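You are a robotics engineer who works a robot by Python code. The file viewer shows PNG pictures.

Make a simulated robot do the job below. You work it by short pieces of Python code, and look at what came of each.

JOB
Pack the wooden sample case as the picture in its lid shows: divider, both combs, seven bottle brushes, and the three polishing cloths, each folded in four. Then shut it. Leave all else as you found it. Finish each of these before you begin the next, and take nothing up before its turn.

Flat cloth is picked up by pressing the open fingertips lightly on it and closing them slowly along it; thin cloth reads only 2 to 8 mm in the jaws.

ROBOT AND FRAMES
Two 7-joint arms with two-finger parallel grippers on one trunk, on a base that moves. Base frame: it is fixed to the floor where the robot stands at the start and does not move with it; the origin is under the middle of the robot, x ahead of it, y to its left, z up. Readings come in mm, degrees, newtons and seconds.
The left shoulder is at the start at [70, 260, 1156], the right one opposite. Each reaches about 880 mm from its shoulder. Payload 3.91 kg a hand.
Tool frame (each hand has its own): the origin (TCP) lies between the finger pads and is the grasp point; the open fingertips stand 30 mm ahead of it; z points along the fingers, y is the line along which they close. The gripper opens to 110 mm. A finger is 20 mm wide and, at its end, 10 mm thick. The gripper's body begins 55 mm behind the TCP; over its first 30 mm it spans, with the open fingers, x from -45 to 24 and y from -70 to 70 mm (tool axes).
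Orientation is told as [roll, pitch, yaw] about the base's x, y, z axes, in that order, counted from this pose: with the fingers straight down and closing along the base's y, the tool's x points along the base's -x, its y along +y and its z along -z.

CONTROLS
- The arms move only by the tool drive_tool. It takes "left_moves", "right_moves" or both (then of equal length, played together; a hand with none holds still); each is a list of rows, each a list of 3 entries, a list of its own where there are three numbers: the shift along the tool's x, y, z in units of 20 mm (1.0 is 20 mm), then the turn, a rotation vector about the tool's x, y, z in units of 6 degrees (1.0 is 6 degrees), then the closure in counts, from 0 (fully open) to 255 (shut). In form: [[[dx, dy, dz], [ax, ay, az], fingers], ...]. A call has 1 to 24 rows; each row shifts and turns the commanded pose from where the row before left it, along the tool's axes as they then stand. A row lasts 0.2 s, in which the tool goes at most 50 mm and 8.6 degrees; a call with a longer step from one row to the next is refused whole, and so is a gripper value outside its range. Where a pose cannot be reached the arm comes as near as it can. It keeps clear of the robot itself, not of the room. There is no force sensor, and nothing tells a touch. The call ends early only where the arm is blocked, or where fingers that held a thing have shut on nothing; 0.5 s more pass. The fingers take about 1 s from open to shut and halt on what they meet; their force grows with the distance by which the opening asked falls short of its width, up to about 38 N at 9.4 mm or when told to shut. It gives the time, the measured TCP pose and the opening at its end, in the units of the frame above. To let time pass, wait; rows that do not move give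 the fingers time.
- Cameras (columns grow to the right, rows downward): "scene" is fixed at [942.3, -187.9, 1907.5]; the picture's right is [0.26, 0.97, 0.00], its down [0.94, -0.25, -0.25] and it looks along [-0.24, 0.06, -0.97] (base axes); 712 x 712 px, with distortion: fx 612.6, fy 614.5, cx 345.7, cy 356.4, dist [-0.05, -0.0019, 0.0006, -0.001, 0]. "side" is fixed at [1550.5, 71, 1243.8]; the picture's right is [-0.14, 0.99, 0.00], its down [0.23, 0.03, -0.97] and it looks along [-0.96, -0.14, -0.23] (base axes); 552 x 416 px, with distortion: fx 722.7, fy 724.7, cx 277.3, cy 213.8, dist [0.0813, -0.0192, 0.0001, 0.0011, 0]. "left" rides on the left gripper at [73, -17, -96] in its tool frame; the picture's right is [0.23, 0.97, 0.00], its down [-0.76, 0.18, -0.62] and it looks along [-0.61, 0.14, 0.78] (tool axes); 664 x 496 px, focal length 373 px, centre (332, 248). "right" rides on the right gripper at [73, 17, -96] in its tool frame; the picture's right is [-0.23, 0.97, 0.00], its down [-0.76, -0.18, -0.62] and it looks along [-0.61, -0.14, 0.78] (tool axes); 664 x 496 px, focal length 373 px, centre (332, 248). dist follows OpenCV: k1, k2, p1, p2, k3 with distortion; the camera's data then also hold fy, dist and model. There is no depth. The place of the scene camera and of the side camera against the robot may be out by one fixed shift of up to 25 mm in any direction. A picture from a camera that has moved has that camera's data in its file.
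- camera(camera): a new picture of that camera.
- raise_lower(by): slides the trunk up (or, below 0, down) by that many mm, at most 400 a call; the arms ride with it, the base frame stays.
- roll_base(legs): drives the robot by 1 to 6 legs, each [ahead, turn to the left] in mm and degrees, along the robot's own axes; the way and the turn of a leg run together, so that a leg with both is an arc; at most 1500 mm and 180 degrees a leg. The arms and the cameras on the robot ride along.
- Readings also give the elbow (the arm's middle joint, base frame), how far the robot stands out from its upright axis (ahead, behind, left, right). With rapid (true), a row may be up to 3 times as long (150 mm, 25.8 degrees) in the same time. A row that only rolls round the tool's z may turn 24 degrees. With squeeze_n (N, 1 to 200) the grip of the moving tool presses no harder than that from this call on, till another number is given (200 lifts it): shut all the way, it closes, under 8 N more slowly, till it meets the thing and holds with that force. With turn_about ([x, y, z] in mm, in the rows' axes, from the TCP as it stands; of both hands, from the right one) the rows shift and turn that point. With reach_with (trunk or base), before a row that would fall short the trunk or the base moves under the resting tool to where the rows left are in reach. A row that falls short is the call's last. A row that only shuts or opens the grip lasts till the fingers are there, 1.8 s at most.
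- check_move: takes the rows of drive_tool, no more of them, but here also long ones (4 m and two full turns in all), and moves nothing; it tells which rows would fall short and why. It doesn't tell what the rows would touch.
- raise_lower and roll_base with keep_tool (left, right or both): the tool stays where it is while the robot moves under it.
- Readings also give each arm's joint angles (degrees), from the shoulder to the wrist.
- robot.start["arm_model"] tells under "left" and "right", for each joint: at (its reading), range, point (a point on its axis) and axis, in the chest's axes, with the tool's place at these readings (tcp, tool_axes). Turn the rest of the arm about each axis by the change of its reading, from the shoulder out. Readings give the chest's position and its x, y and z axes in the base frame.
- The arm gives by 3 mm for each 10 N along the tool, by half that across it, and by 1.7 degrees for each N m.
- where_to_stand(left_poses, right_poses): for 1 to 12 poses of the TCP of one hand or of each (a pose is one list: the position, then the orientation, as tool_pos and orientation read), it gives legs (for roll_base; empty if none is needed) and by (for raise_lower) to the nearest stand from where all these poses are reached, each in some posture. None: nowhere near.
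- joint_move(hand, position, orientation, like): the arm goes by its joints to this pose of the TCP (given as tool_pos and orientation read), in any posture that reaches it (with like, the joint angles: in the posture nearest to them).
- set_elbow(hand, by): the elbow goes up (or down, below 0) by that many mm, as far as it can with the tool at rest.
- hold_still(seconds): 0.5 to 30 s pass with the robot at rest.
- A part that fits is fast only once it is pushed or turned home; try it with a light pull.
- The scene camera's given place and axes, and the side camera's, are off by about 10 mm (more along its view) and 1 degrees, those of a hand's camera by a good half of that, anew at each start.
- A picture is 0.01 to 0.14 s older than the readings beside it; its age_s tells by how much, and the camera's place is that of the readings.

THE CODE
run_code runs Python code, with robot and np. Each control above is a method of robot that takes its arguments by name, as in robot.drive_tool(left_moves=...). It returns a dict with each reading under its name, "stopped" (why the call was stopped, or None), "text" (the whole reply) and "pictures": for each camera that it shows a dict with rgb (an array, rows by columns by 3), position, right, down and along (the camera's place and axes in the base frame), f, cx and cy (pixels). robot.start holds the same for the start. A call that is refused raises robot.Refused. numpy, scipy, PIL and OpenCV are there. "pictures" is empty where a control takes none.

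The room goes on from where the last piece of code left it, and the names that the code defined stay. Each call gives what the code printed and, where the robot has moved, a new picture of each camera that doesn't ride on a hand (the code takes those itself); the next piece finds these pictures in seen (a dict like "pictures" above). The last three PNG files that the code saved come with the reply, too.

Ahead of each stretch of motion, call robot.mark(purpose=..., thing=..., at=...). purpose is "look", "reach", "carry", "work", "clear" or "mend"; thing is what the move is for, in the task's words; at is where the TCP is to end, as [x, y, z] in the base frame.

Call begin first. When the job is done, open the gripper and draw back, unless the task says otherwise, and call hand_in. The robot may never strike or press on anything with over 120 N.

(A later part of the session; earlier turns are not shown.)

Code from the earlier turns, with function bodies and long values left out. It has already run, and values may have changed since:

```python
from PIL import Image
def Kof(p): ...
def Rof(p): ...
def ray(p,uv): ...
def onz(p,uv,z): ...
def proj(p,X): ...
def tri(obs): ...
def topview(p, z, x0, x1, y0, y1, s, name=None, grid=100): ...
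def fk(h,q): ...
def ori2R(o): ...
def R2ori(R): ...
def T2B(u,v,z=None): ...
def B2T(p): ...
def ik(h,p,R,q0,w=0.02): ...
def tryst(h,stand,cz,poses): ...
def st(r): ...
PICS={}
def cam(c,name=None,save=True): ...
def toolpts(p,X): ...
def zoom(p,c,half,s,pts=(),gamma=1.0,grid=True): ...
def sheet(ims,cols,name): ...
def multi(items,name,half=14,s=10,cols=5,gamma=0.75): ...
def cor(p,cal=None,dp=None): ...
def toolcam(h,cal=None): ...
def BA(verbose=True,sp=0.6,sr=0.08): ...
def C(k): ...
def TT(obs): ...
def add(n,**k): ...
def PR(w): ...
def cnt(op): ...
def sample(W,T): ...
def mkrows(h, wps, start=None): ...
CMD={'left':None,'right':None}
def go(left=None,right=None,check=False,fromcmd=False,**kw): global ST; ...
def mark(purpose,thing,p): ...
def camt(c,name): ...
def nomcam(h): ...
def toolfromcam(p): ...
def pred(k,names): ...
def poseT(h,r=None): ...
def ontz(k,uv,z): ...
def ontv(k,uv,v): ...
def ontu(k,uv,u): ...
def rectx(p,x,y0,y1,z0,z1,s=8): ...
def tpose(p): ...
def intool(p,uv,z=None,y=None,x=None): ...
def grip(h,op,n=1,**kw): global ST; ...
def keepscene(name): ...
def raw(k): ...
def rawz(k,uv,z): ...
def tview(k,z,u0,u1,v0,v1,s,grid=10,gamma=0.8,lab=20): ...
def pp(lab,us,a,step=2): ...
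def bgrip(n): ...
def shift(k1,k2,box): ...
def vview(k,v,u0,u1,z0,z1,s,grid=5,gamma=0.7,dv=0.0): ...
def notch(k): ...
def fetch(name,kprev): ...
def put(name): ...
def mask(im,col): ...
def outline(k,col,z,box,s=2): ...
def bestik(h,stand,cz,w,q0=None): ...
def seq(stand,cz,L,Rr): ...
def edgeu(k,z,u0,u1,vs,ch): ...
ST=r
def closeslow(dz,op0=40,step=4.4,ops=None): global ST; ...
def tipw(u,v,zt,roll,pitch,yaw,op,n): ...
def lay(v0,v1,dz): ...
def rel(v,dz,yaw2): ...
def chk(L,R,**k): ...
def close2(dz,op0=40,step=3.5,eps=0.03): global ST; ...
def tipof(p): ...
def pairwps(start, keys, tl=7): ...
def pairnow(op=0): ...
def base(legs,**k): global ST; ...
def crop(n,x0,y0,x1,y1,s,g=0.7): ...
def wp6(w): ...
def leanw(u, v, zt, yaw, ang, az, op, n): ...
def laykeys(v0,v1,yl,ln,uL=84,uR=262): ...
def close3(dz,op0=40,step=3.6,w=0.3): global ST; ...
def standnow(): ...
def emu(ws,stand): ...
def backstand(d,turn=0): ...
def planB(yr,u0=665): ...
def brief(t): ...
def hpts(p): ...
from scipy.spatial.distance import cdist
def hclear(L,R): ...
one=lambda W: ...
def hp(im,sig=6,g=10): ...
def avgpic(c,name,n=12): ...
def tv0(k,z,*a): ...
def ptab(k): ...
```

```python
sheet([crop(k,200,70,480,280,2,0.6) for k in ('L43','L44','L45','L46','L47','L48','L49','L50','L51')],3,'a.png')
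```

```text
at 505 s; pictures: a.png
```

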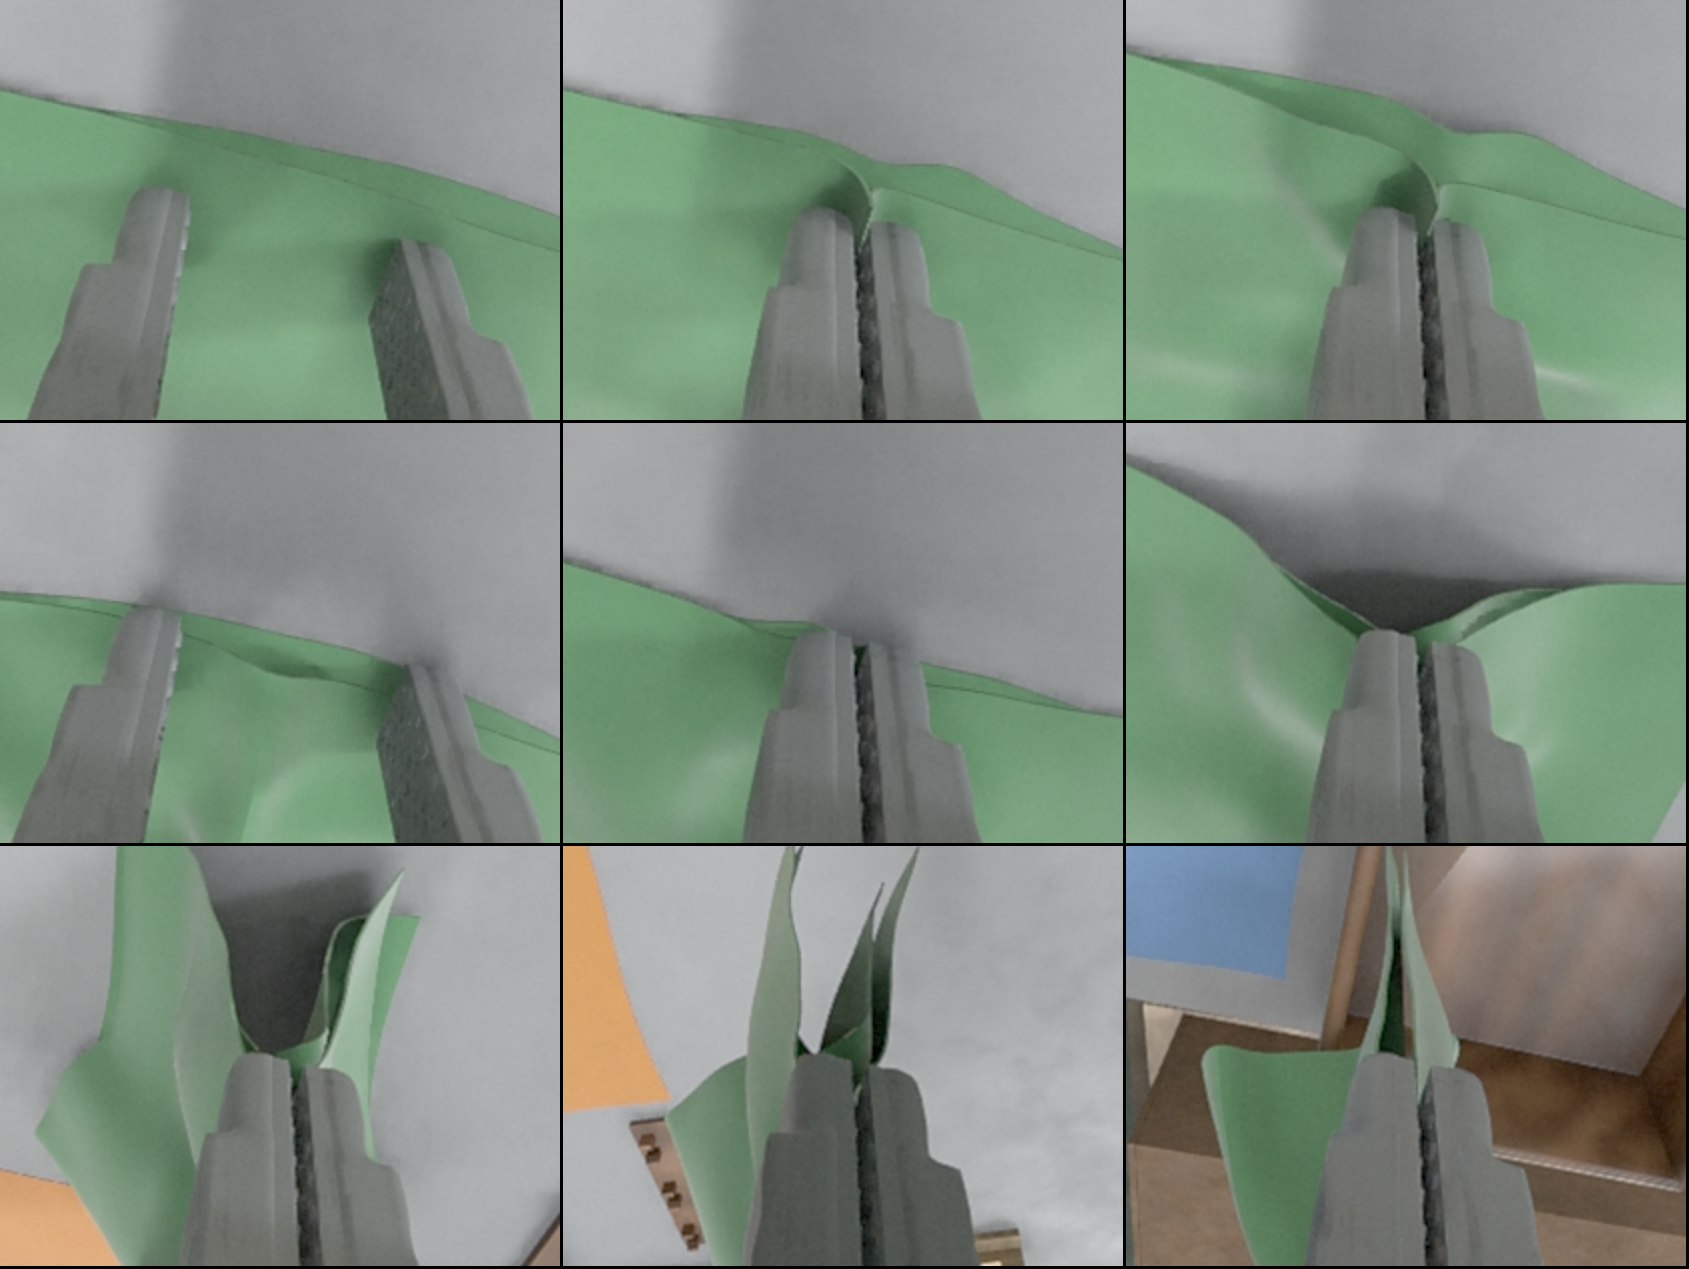

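```python
for tl_,tr_ in [(7,7),(7,10),(9,10),(7,13),(10,12),(7,16),(10,16)]:
    L=[tipw(672,170,832,0,-15,0,36,2),tipw(694,167,830,0,-tl_,0,35,3),tipw(696,167,821.5,0,-tl_,0,35,2)]
    R=[tipw(772.5,167.3,828,0,-(7+tr_)/2,180,0,2),tipw(772.5,167.3,828,0,-tr_,180,0,3),tipw(772.5,167.3,828,0,-tr_,180,0,2)]
    print(tl_,tr_,hclear(L,R),brief(chk(L,R)))
# stored precedent
p1=np.r_[tipw(198.8,157.8,823.6,0,-13.9,0,0,1)[:6]]; p2=np.r_[tipw(278.8,161.4,822.2,0,-3.3,180,0,1)[:6]]; print(cdist(hpts(p1),hpts(p2)).min())
p1=np.r_[tipw(190.6,159,823,0,-6.6,0,0,1)[:6]]; p2=np.r_[tipw(277.1,161,823,0,-7.2,180,0,1)[:6]]; print(cdist(hpts(p1),hpts(p2)).min())
p1=np.r_[tipw(198.3,158.6,828,0,-9.8,0,0,1)[:6]]; print(cdist(hpts(p1),hpts(p2)).min())
```

```text
7 7 [61, 54, 45, 32, 16, 7, 6, 8] every row is in reach
7 10 [61, 55, 47, 35, 22, 14, 13, 15] every row is in reach
9 10 [61, 55, 47, 36, 24, 17, 16, 17] every row is in reach
7 13 [61, 56, 49, 38, 26, 19, 18, 19] every row is in reach
10 12 [61, 55, 49, 39, 28, 22, 21, 21] every row is in reach
7 16 [61, 57, 52, 42, 30, 24, 23, 24] every row is in reach
10 16 [61, 57, 52, 43, 34, 29, 28, 28] every row is in reach
18.57108240860877
14.640842601870833
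16.441933059388166
at 505 s; pictures: scene, side
```

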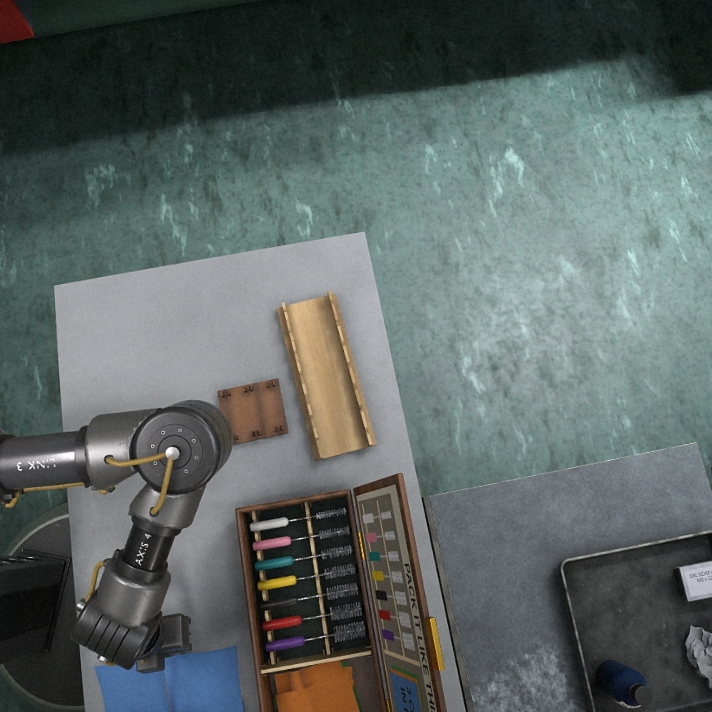

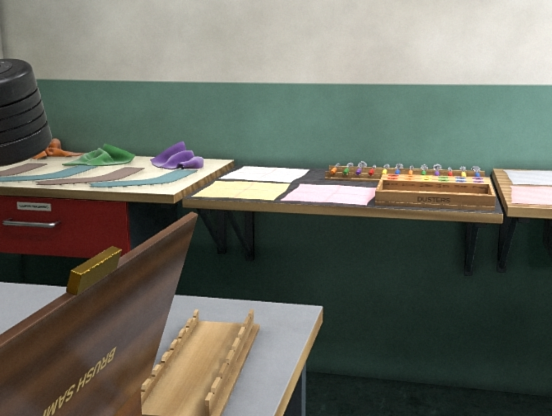

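```python
L=[tipw(668,170.5,833,0,-16,0,36,2),tipw(693,167.3,831,0,-9,0,35,3),tipw(696,167,821.9,0,-8,0,35,3)]
R=[tipw(772.5,167.3,828,0,-9,180,0,2),tipw(772.5,167.3,828,0,-12,180,0,3),tipw(772.5,167.3,828,0,-12,180,0,3)]
print(hclear(L,R),chk(L,R))
mark('mend','blue polishing cloth',L[-1])
go(left=L,right=R,fromcmd=True)
avgpic('left','L105',8); camt('right','R105')
Image.fromarray(PICS['L105']['rgb']).resize((1328,992),Image.BICUBIC).save('L105.png')
sheet([crop('L105',240,110,440,270,7,0.4)],1,'a.png')
```

```text
[61, 58, 54, 43, 30, 22, 19, 19, 19] every row is in reach
left_moves 8 rows, max step 12.1 2.9
right_moves 8 rows, max step 0.6 1.2
left at [691.6 166.1 853.   -0.1  -7.8  -0.2] err [-0.2 -0.9  1.4 -0.1  0.2 -0.2] open 35.2 q [96.0, 8.0, -108.0, 122.0, -67.0, -8.0, 131.0]
right at [ 778.7  167.1  857.9    0.2  -11.9 -179.9] err [  -0.1   -0.2    0.6    0.2    0.1 -359.9] open 1.8 q [107.0, 8.0, -123.0, 116.0, -44.0, 4.0, 85.0]
stopped None t 507.2 chest z 1155.4
R105 cam in tool [72.15, 17.85, -95.47] age 0.027
at 507 s; pictures: scene, side, R105.png, L105.png, a.png
```

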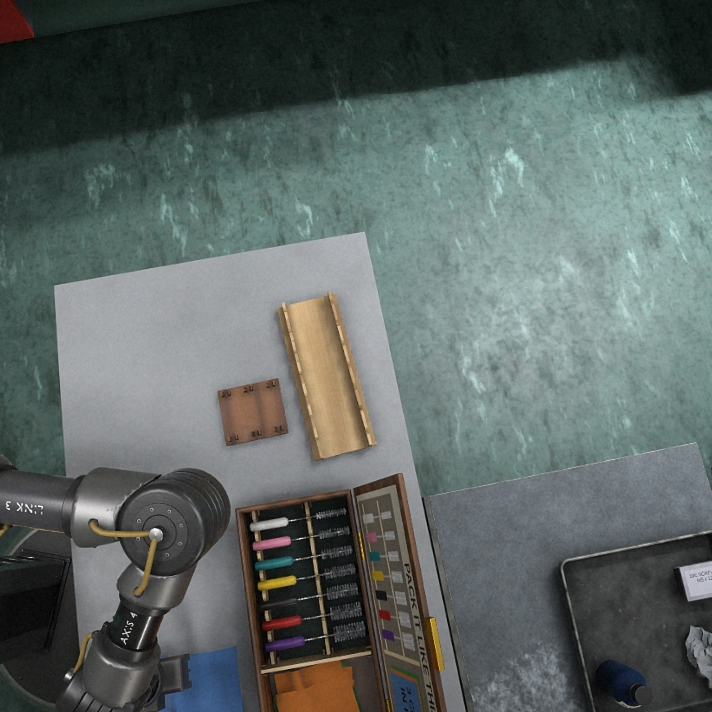

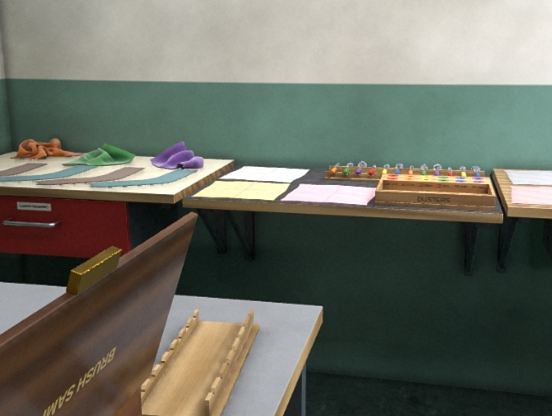

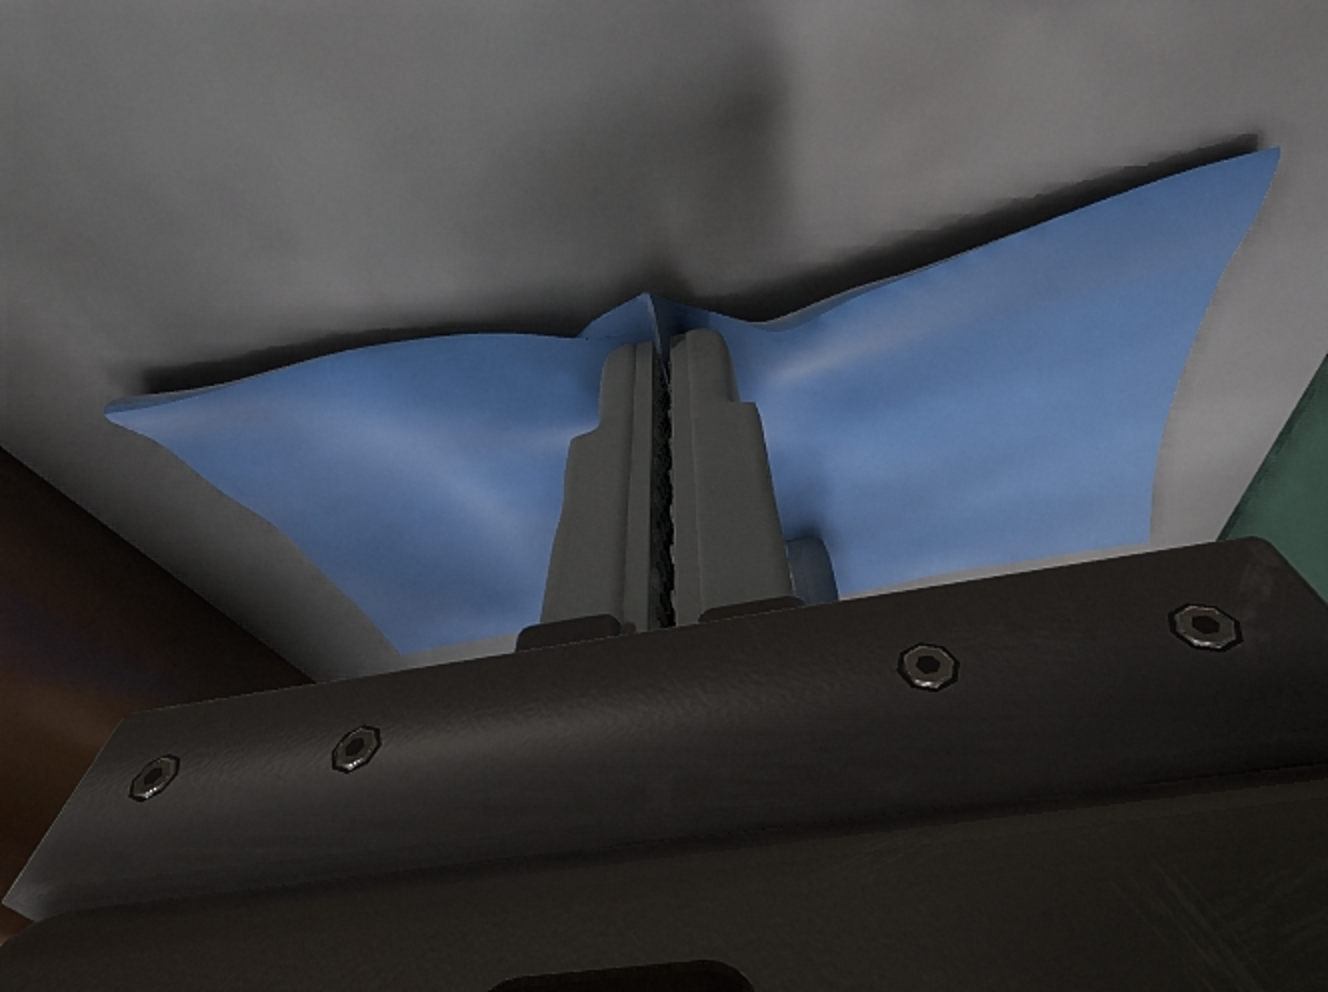

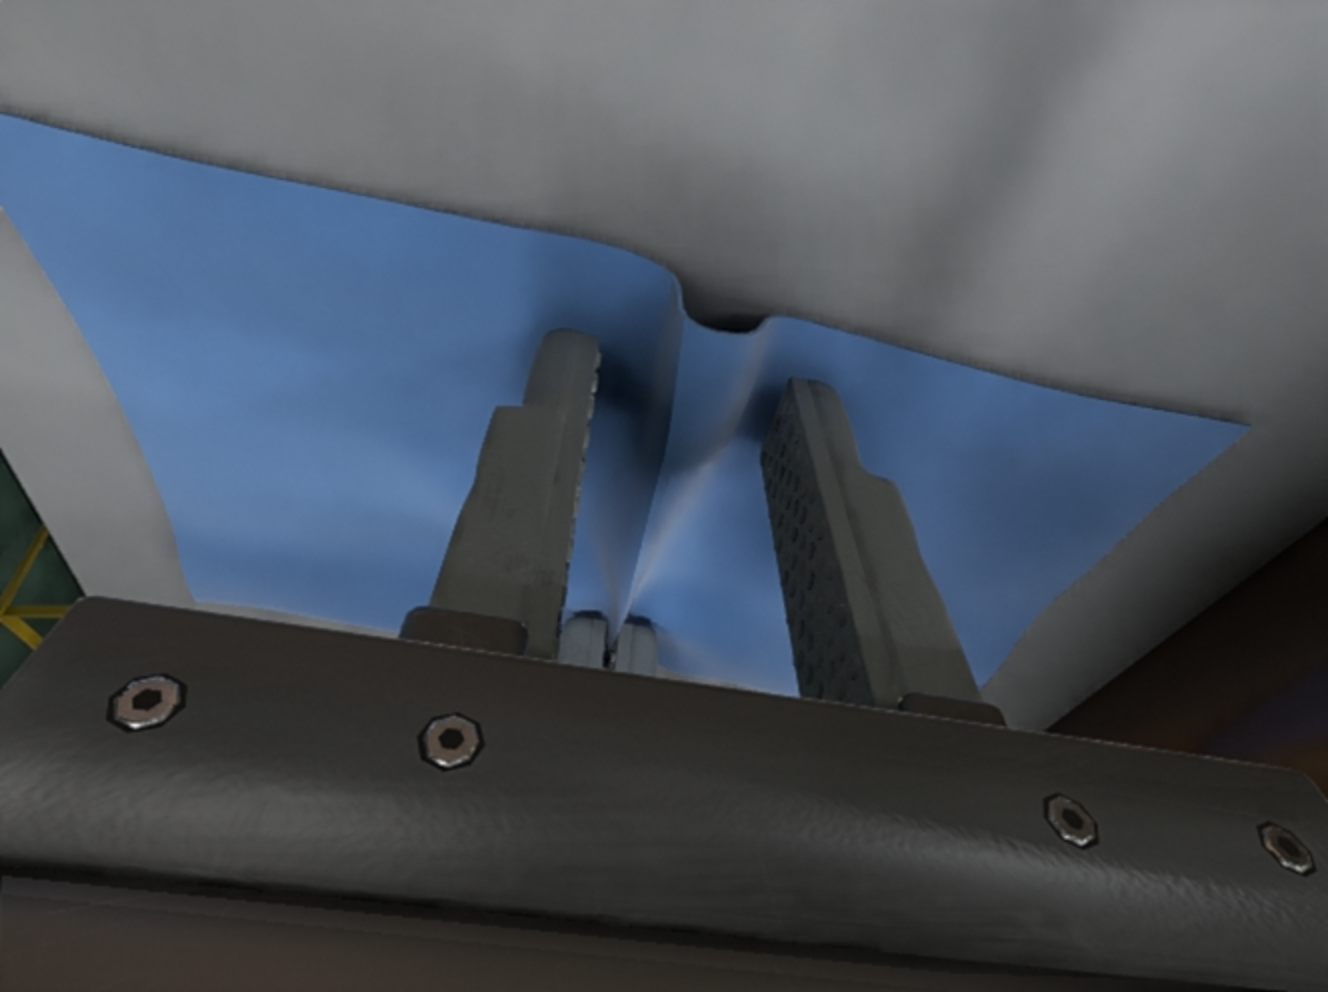

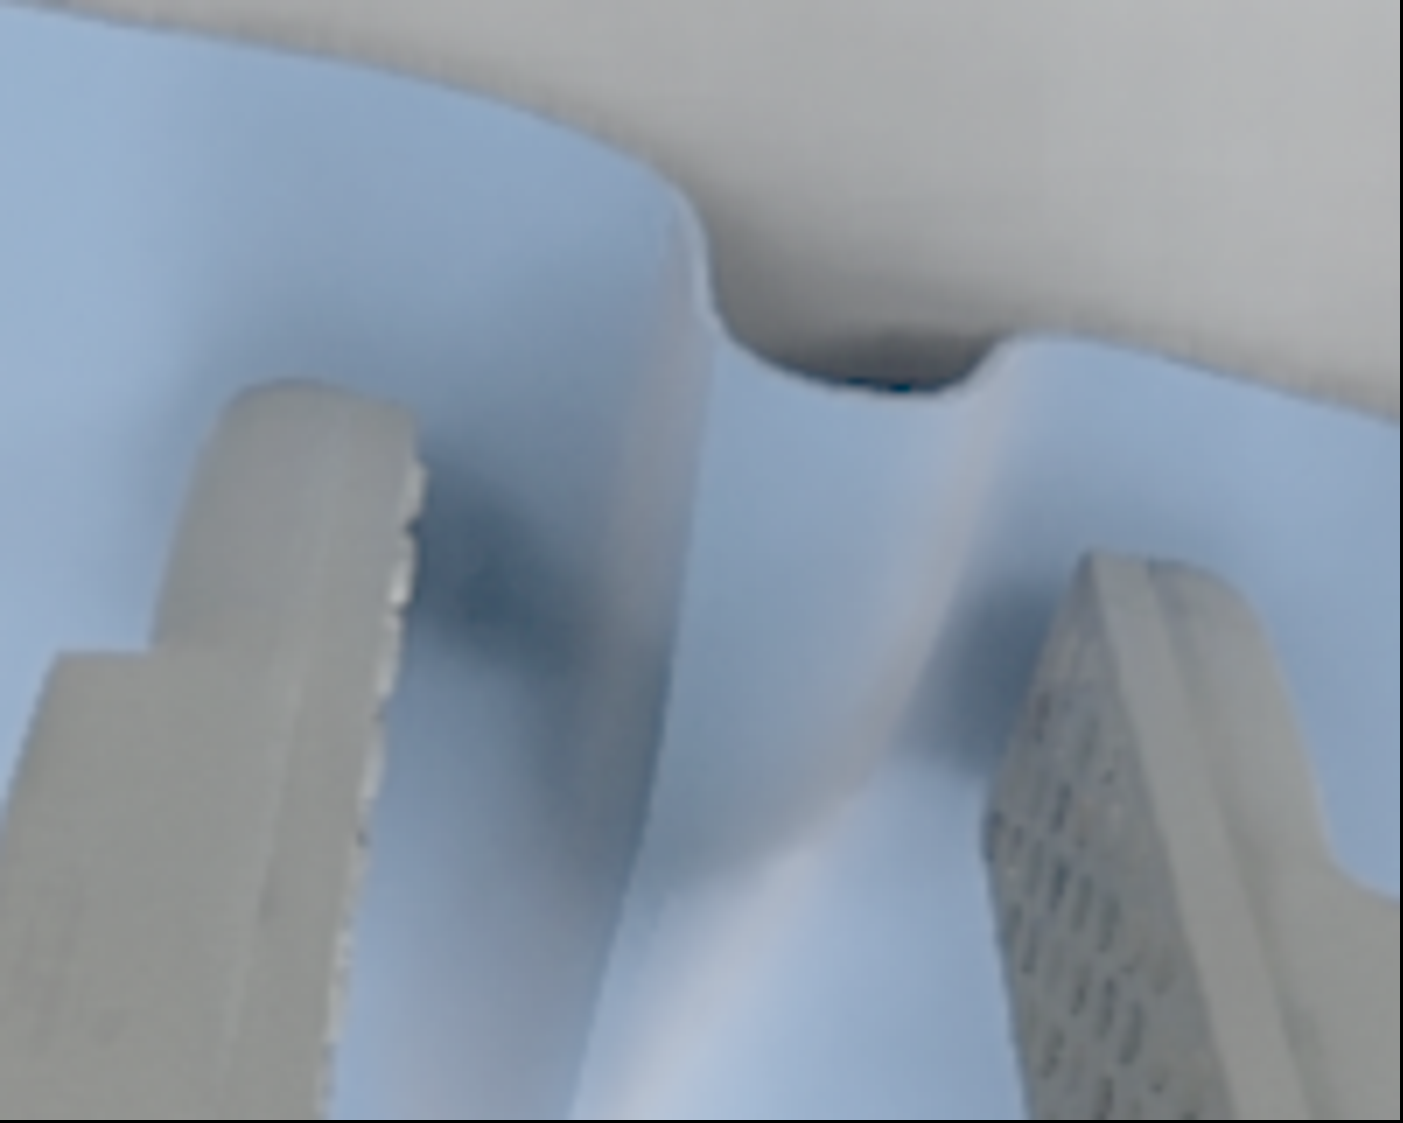

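```python
mark('reach','blue polishing cloth',CMD['left'])
close2({'left':-0.3},op0=35,step=4.4,eps=0.03)
avgpic('left','L106',8); camt('right','R106')
Image.fromarray(PICS['L106']['rgb']).resize((1328,992),Image.BICUBIC).save('L106.png')
sheet([crop('L106',260,100,440,240,7,0.4)],1,'a.png')
```

```text
left [692.2 165.6 852.9  -0.1  -7.6  -0.3] lag 1.9 open 2.8
None 509.9
R106 cam in tool [72.02, 17.76, -95.54] age 0.047
at 510 s; pictures: scene, side, R106.png, L106.png, a.png
```

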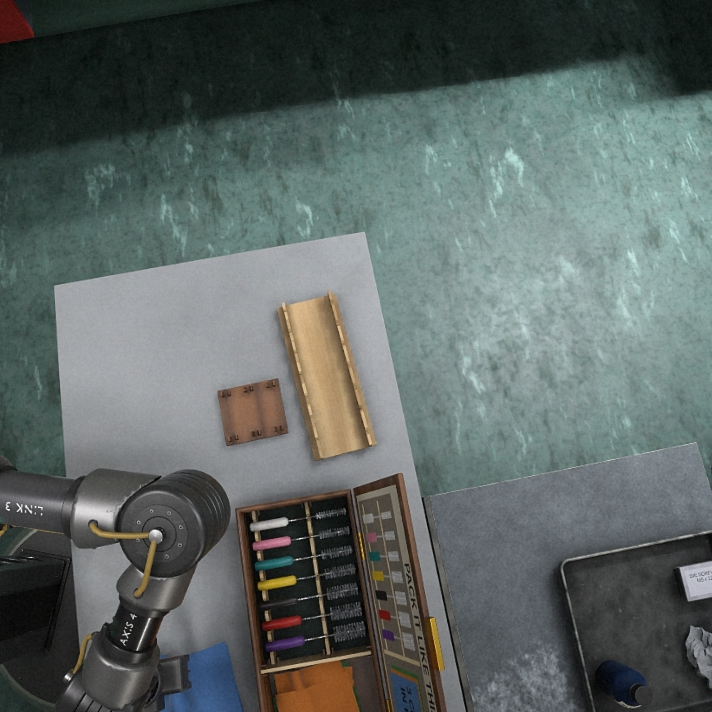

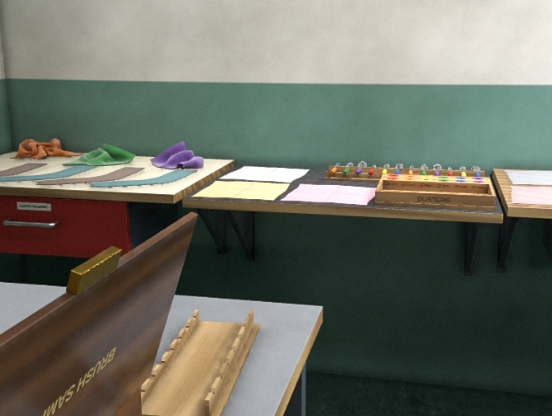

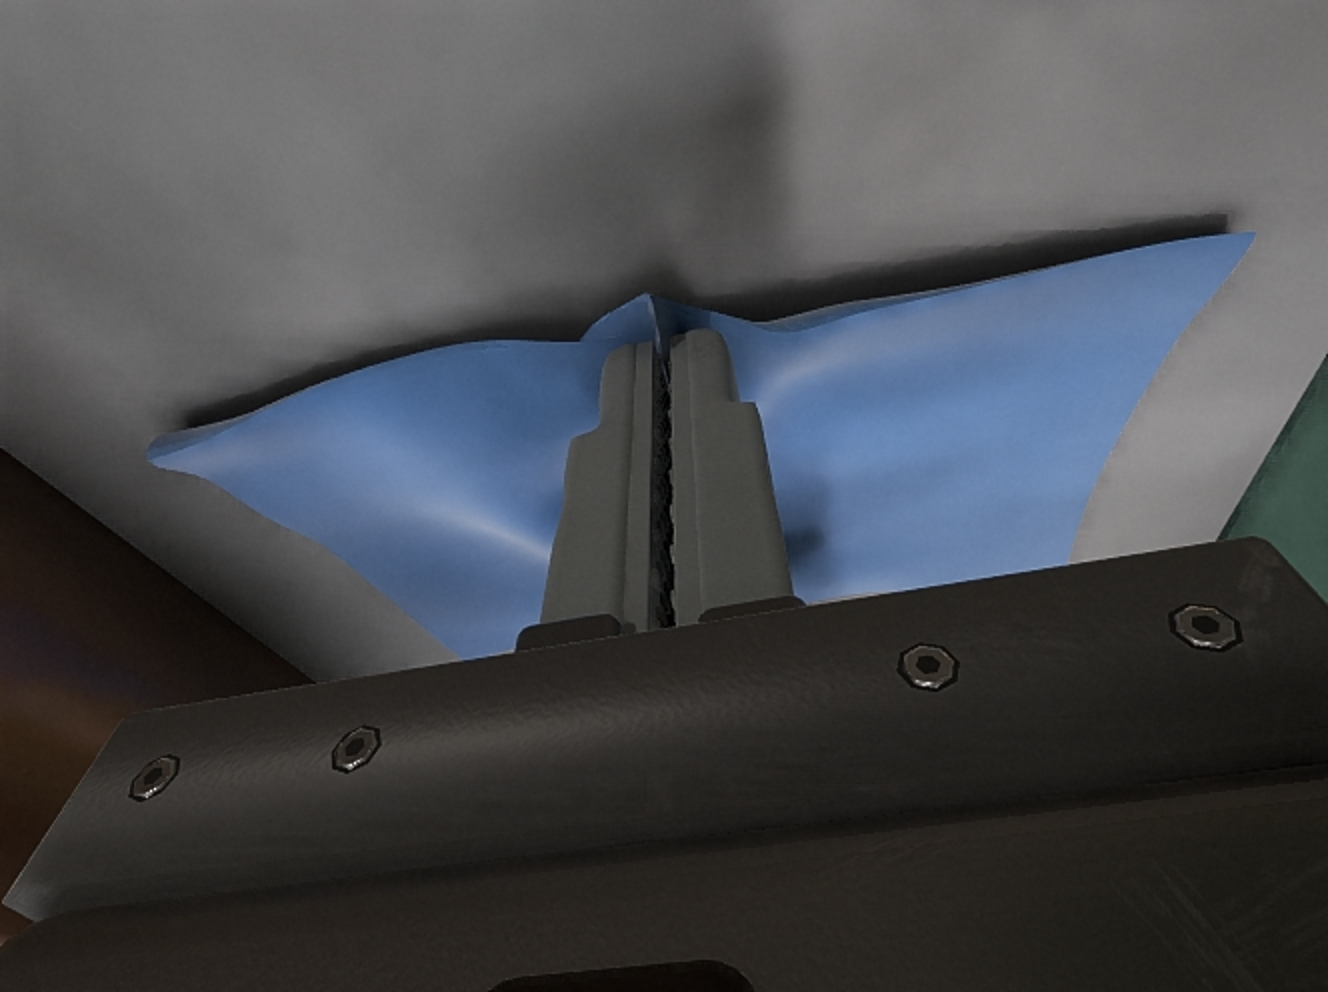

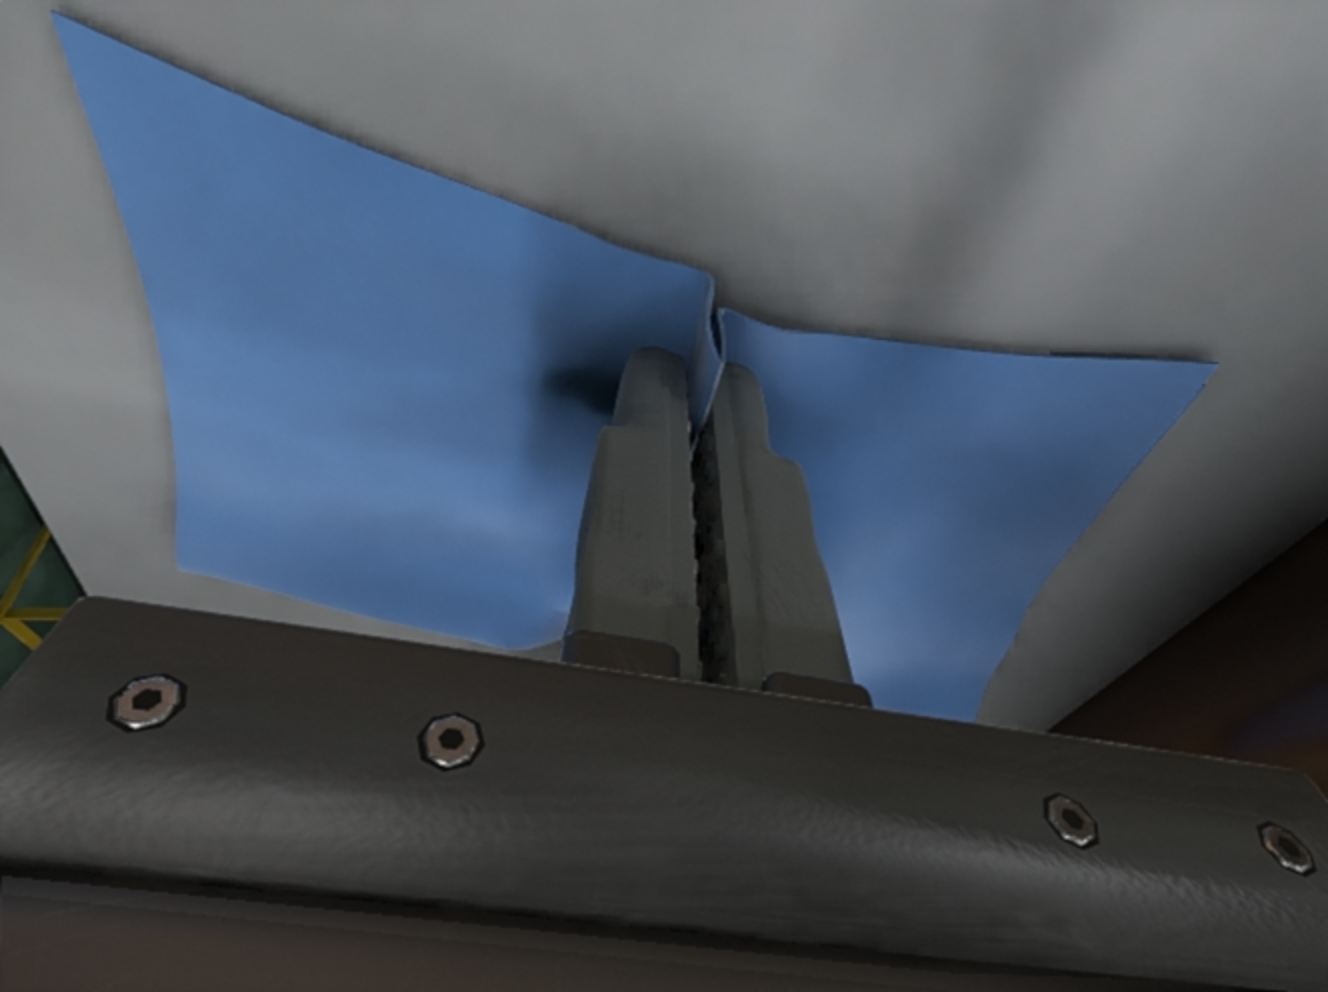

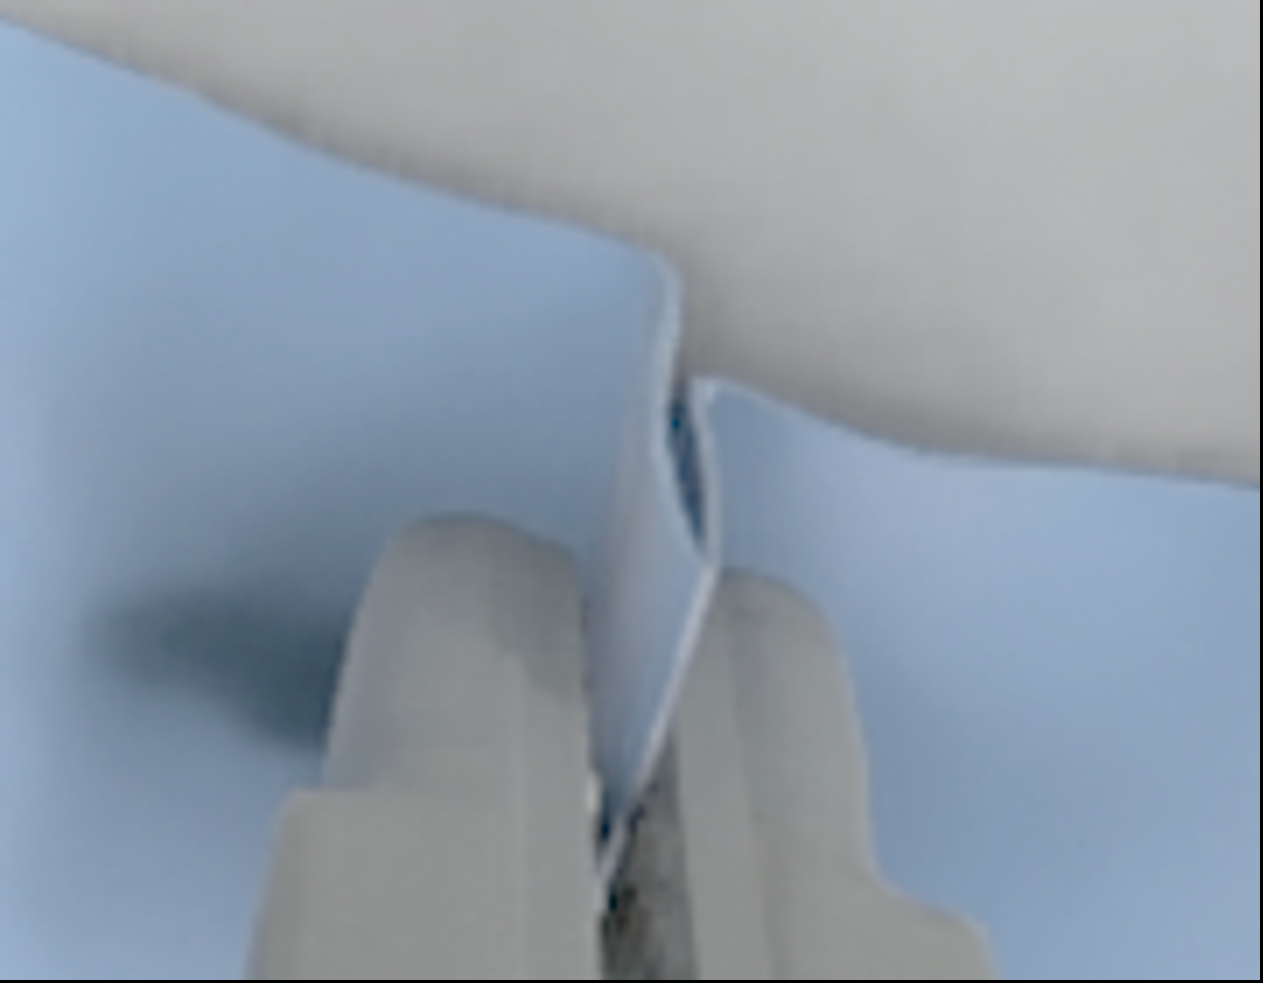

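```python
def pair2(start,keys,tl=(8,12),dz=2.5):
    W=[np.array(start,float)]; T=[0]
    for k in keys: W.append(np.array(k[:7],float)); T.append(T[-1]+k[7])
    S=sample(W,T); L=[];R=[]
    for cu,cv,z,ro,s,ph,op in S[1:]:
        d=np.array([np.cos(np.radians(ph)),np.sin(np.radians(ph))])*s/2; op=max(op,0)
        L.append(tipw(cu-d[0],cv-d[1],z-dz,ro,-tl[0],ph,op,1)); R.append(tipw(cu+d[0],cv+d[1],z+dz,-ro,-tl[1],ph-180,op,1))
    return L,R
print(tipof(poseT('left')),tipof(poseT('right')),pairnow())
p0=pairnow(); s=76
K=[(p0[0],p0[1],842,0,s,0.2,0,3),(p0[0]+2,p0[1]+2,885,0,s,0.2,0,4)]
L,R=pair2(p0,K); print(hclear(L,R),chk(L,R))
mark('work','blue polishing cloth',L[-1])
go(left=L,right=R,fromcmd=True)
avgpic('left','L107',8); camt('right','R107')
Image.fromarray(PICS['L107']['rgb']).resize((1328,992),Image.BICUBIC).save('L107.png')
sheet([crop('L107',240,60,460,240,6,0.4)],1,'a.png')
```

```text
[696.1 165.5 823.2] [772.7 166.9 828.3] [np.float64(734.25), np.float64(167.15), np.float64(824.6500000000001), np.float64(0.0), np.float64(76.50058823303256), np.float64(0.22468817962451085), 0]
[19, 18, 18, 18, 18, 18, 18, 18] every row is in reach
left_moves 7 rows, max step 13.0 0.2
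right_moves 7 rows, max step 13.0 0.2
left at [694.5 168.1 912.2  -0.1  -7.6  -0.3] err [ 0.4 -0.9  0.  -0.1  0.4 -0.5] open 2.8 q [104.0, 9.0, -103.0, 125.0, -68.0, 0.0, 134.0]
right at [ 781.3  168.7  917.1    0.3  -11.9 -179.9] err [   0.8   -0.6    0.3    0.3    0.1 -360.1] open 1.8 q [115.0, 10.0, -120.0, 118.0, -45.0, 11.0, 88.0]
stopped None t 511.8 chest z 1154.1
R107 cam in tool [72.03, 17.82, -95.41] age 0.049
at 512 s; pictures: scene, side, R107.png, L107.png, a.png
```

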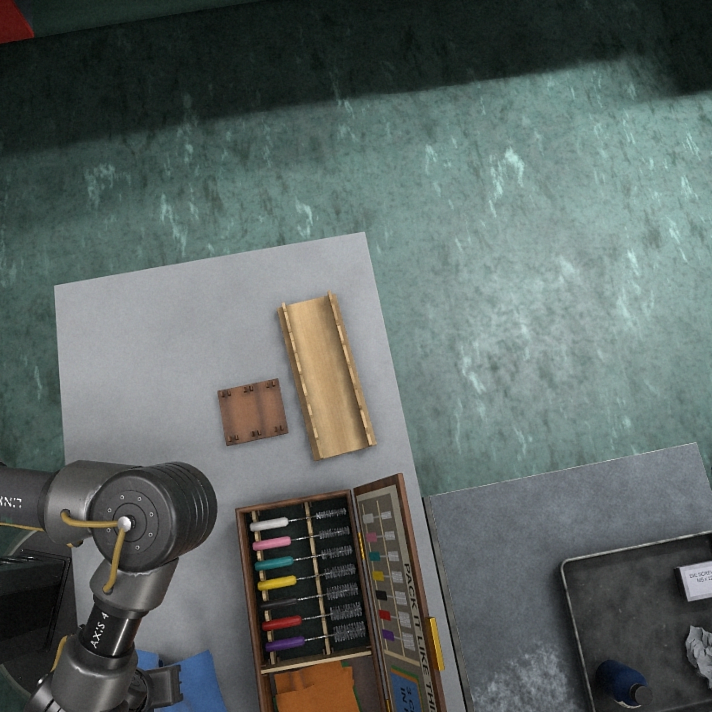

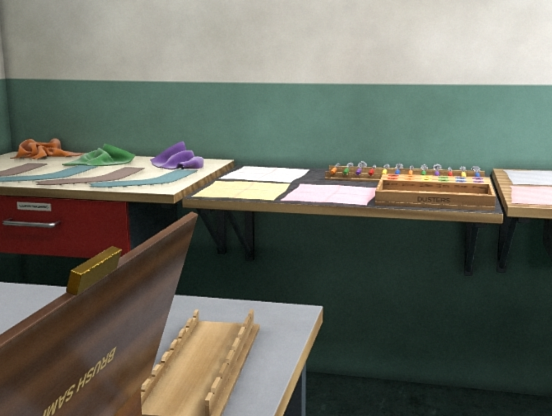

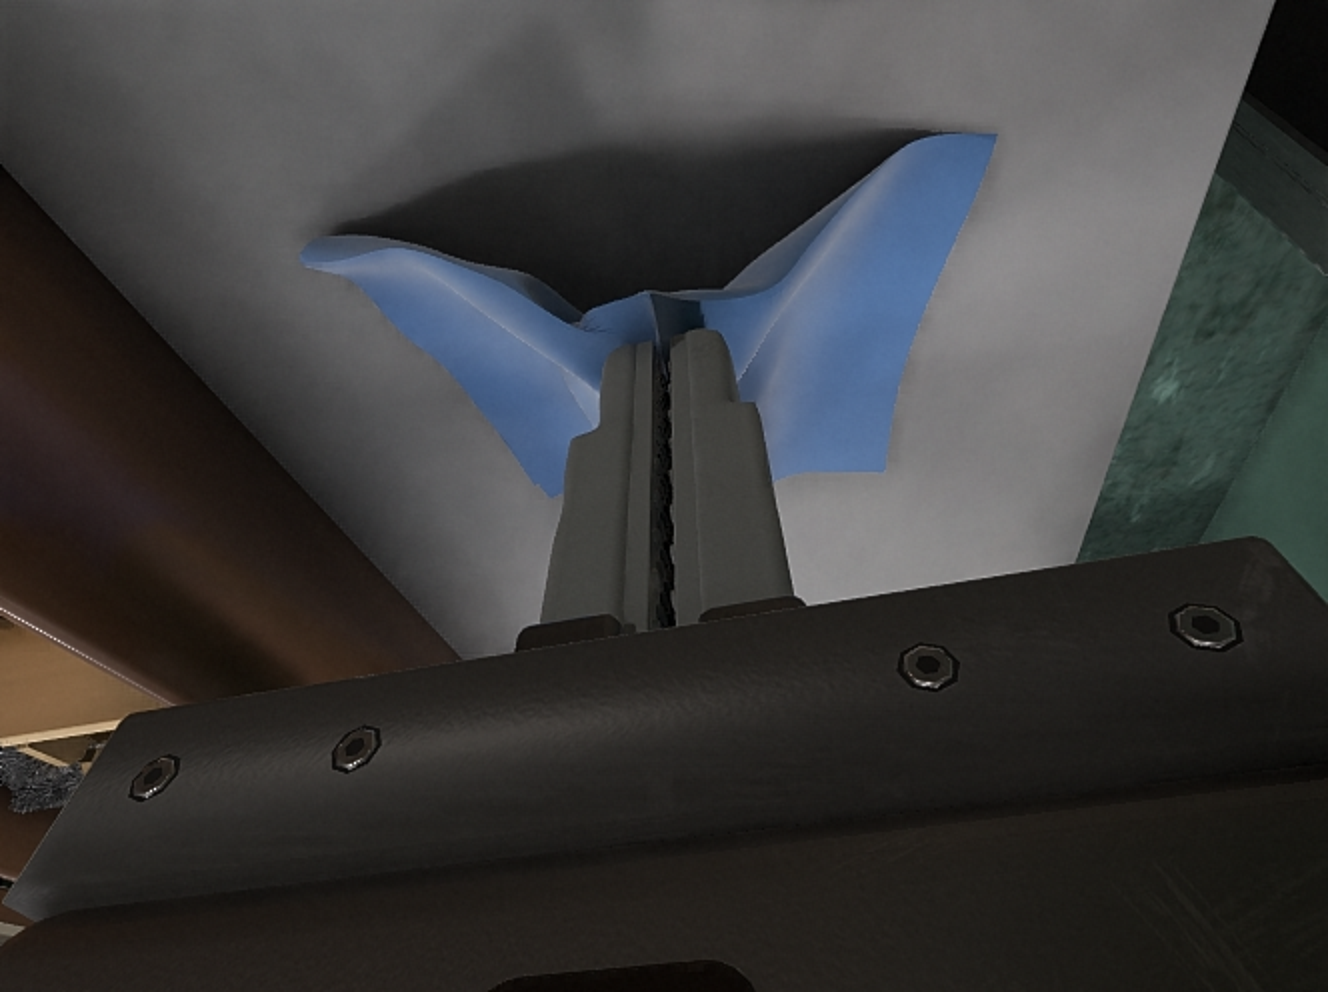

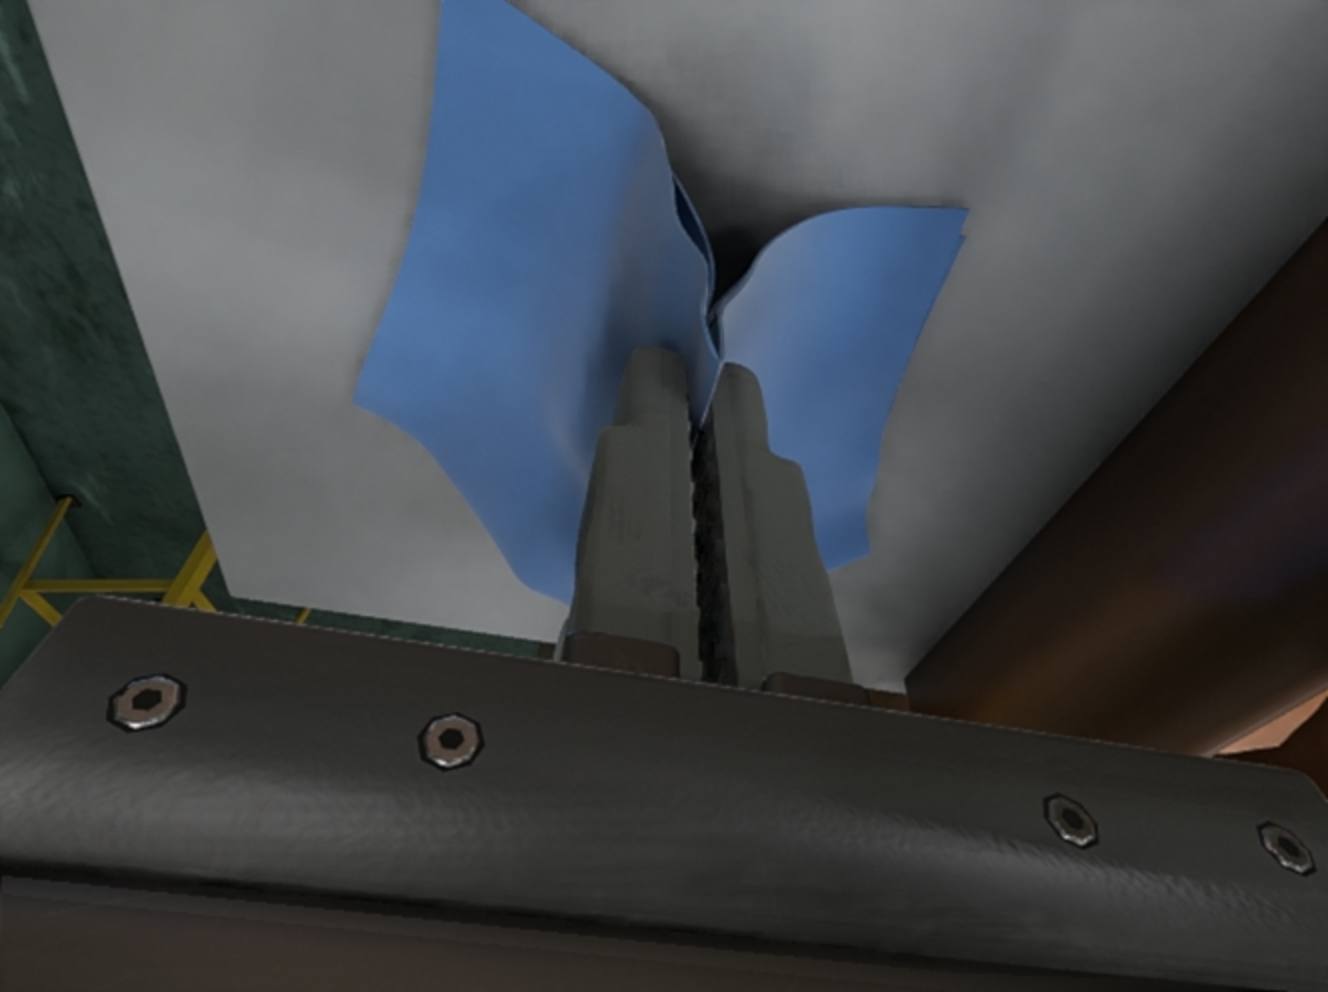

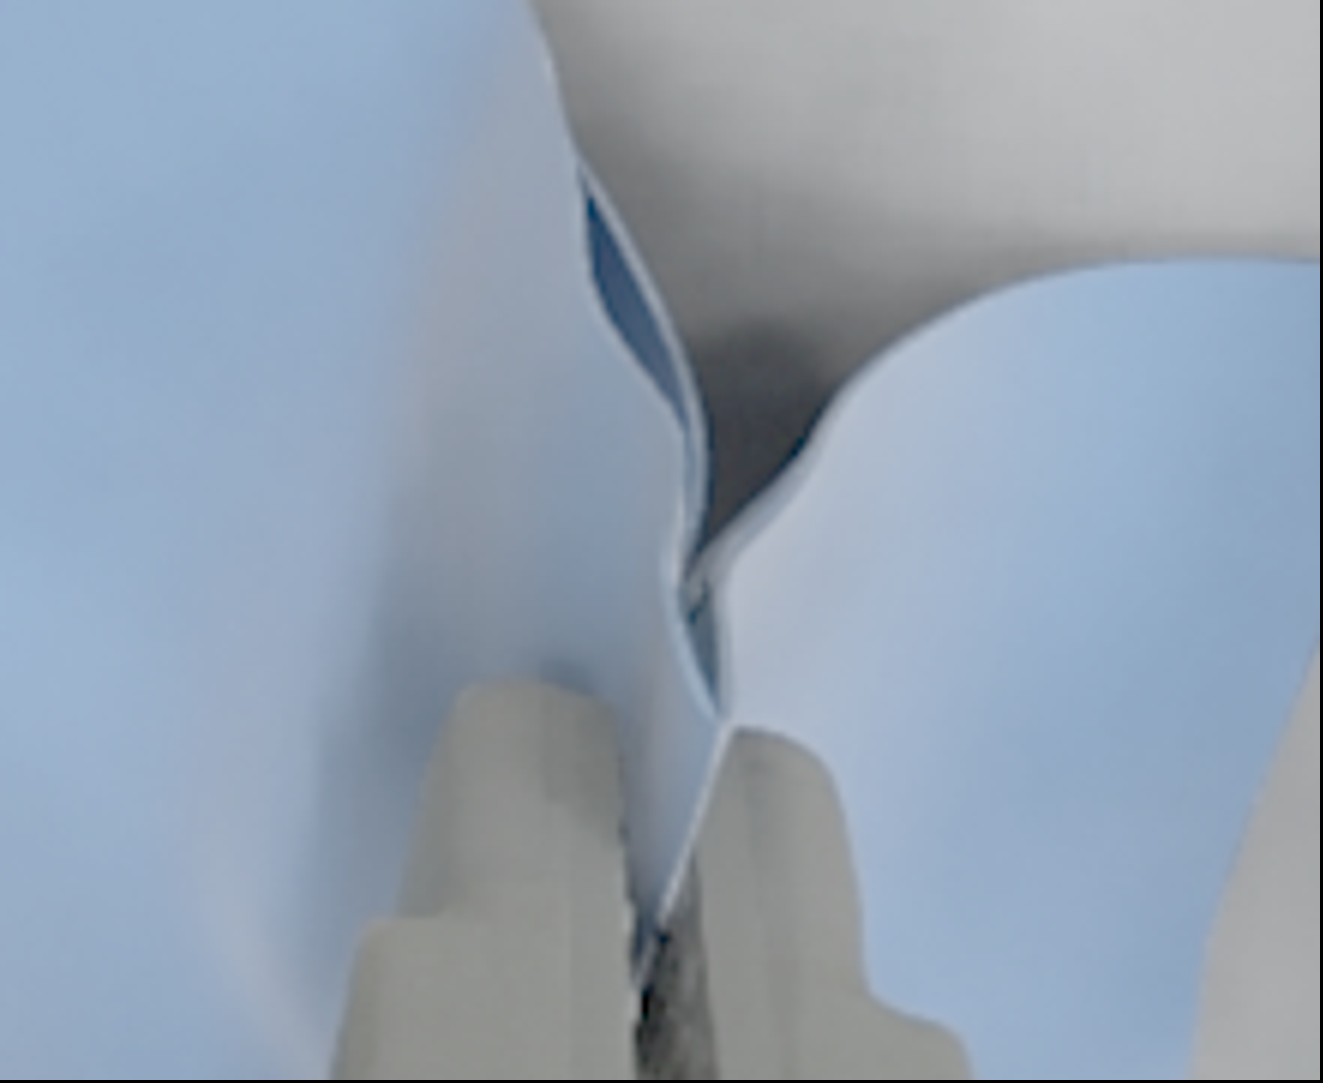

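```python
K=[(745,176,950,0,s,0.1,0,4),(764,222,1028,0,s,-0.2,0,5),(786,310,1052,0,s,-0.6,0,5),(796,385,1048,2,s,-0.6,0,5)]
L,R=pair2(pairnow(),K); print(hclear(L,R)); t=chk(L,R); print(t)
if t=='every row is in reach':
    mark('carry','blue polishing cloth',L[-1])
    go(left=L,right=R,fromcmd=True)
    camt('left','L108'); camt('right','R108')
```

```text
[18, 18, 18, 18, 18, 18, 18, 18, 18, 18, 18, 18, 18, 18, 18, 18, 18, 17, 17, 17]
every row is in reach
left_moves 19 rows, max step 20.6 0.6
right_moves 19 rows, max step 20.5 0.6
left at [ 755.9  384.9 1074.5    1.8   -7.8   -0.7] err [ 2.1  0.5 -0.6 -0.2  0.2 -0.1] open 2.8 q [121.0, 1.0, -117.0, 67.0, -69.0, 38.0, 87.0]
right at [ 841.5  383.3 1080.3   -2.   -12.3  179.5] err [ 1.3 -0.2  0.5  0.  -0.3  0.1] open 1.8 q [122.0, -6.0, -134.0, 56.0, -50.0, 59.0, 56.0]
stopped None t 516.2 chest z 1154.7
L108 cam in tool [73.68, -18.68, -96.02] age 0.026
R108 cam in tool [71.51, 17.6, -95.48] age 0.024
at 517 s; pictures: scene, side, L108.png, R108.png
```

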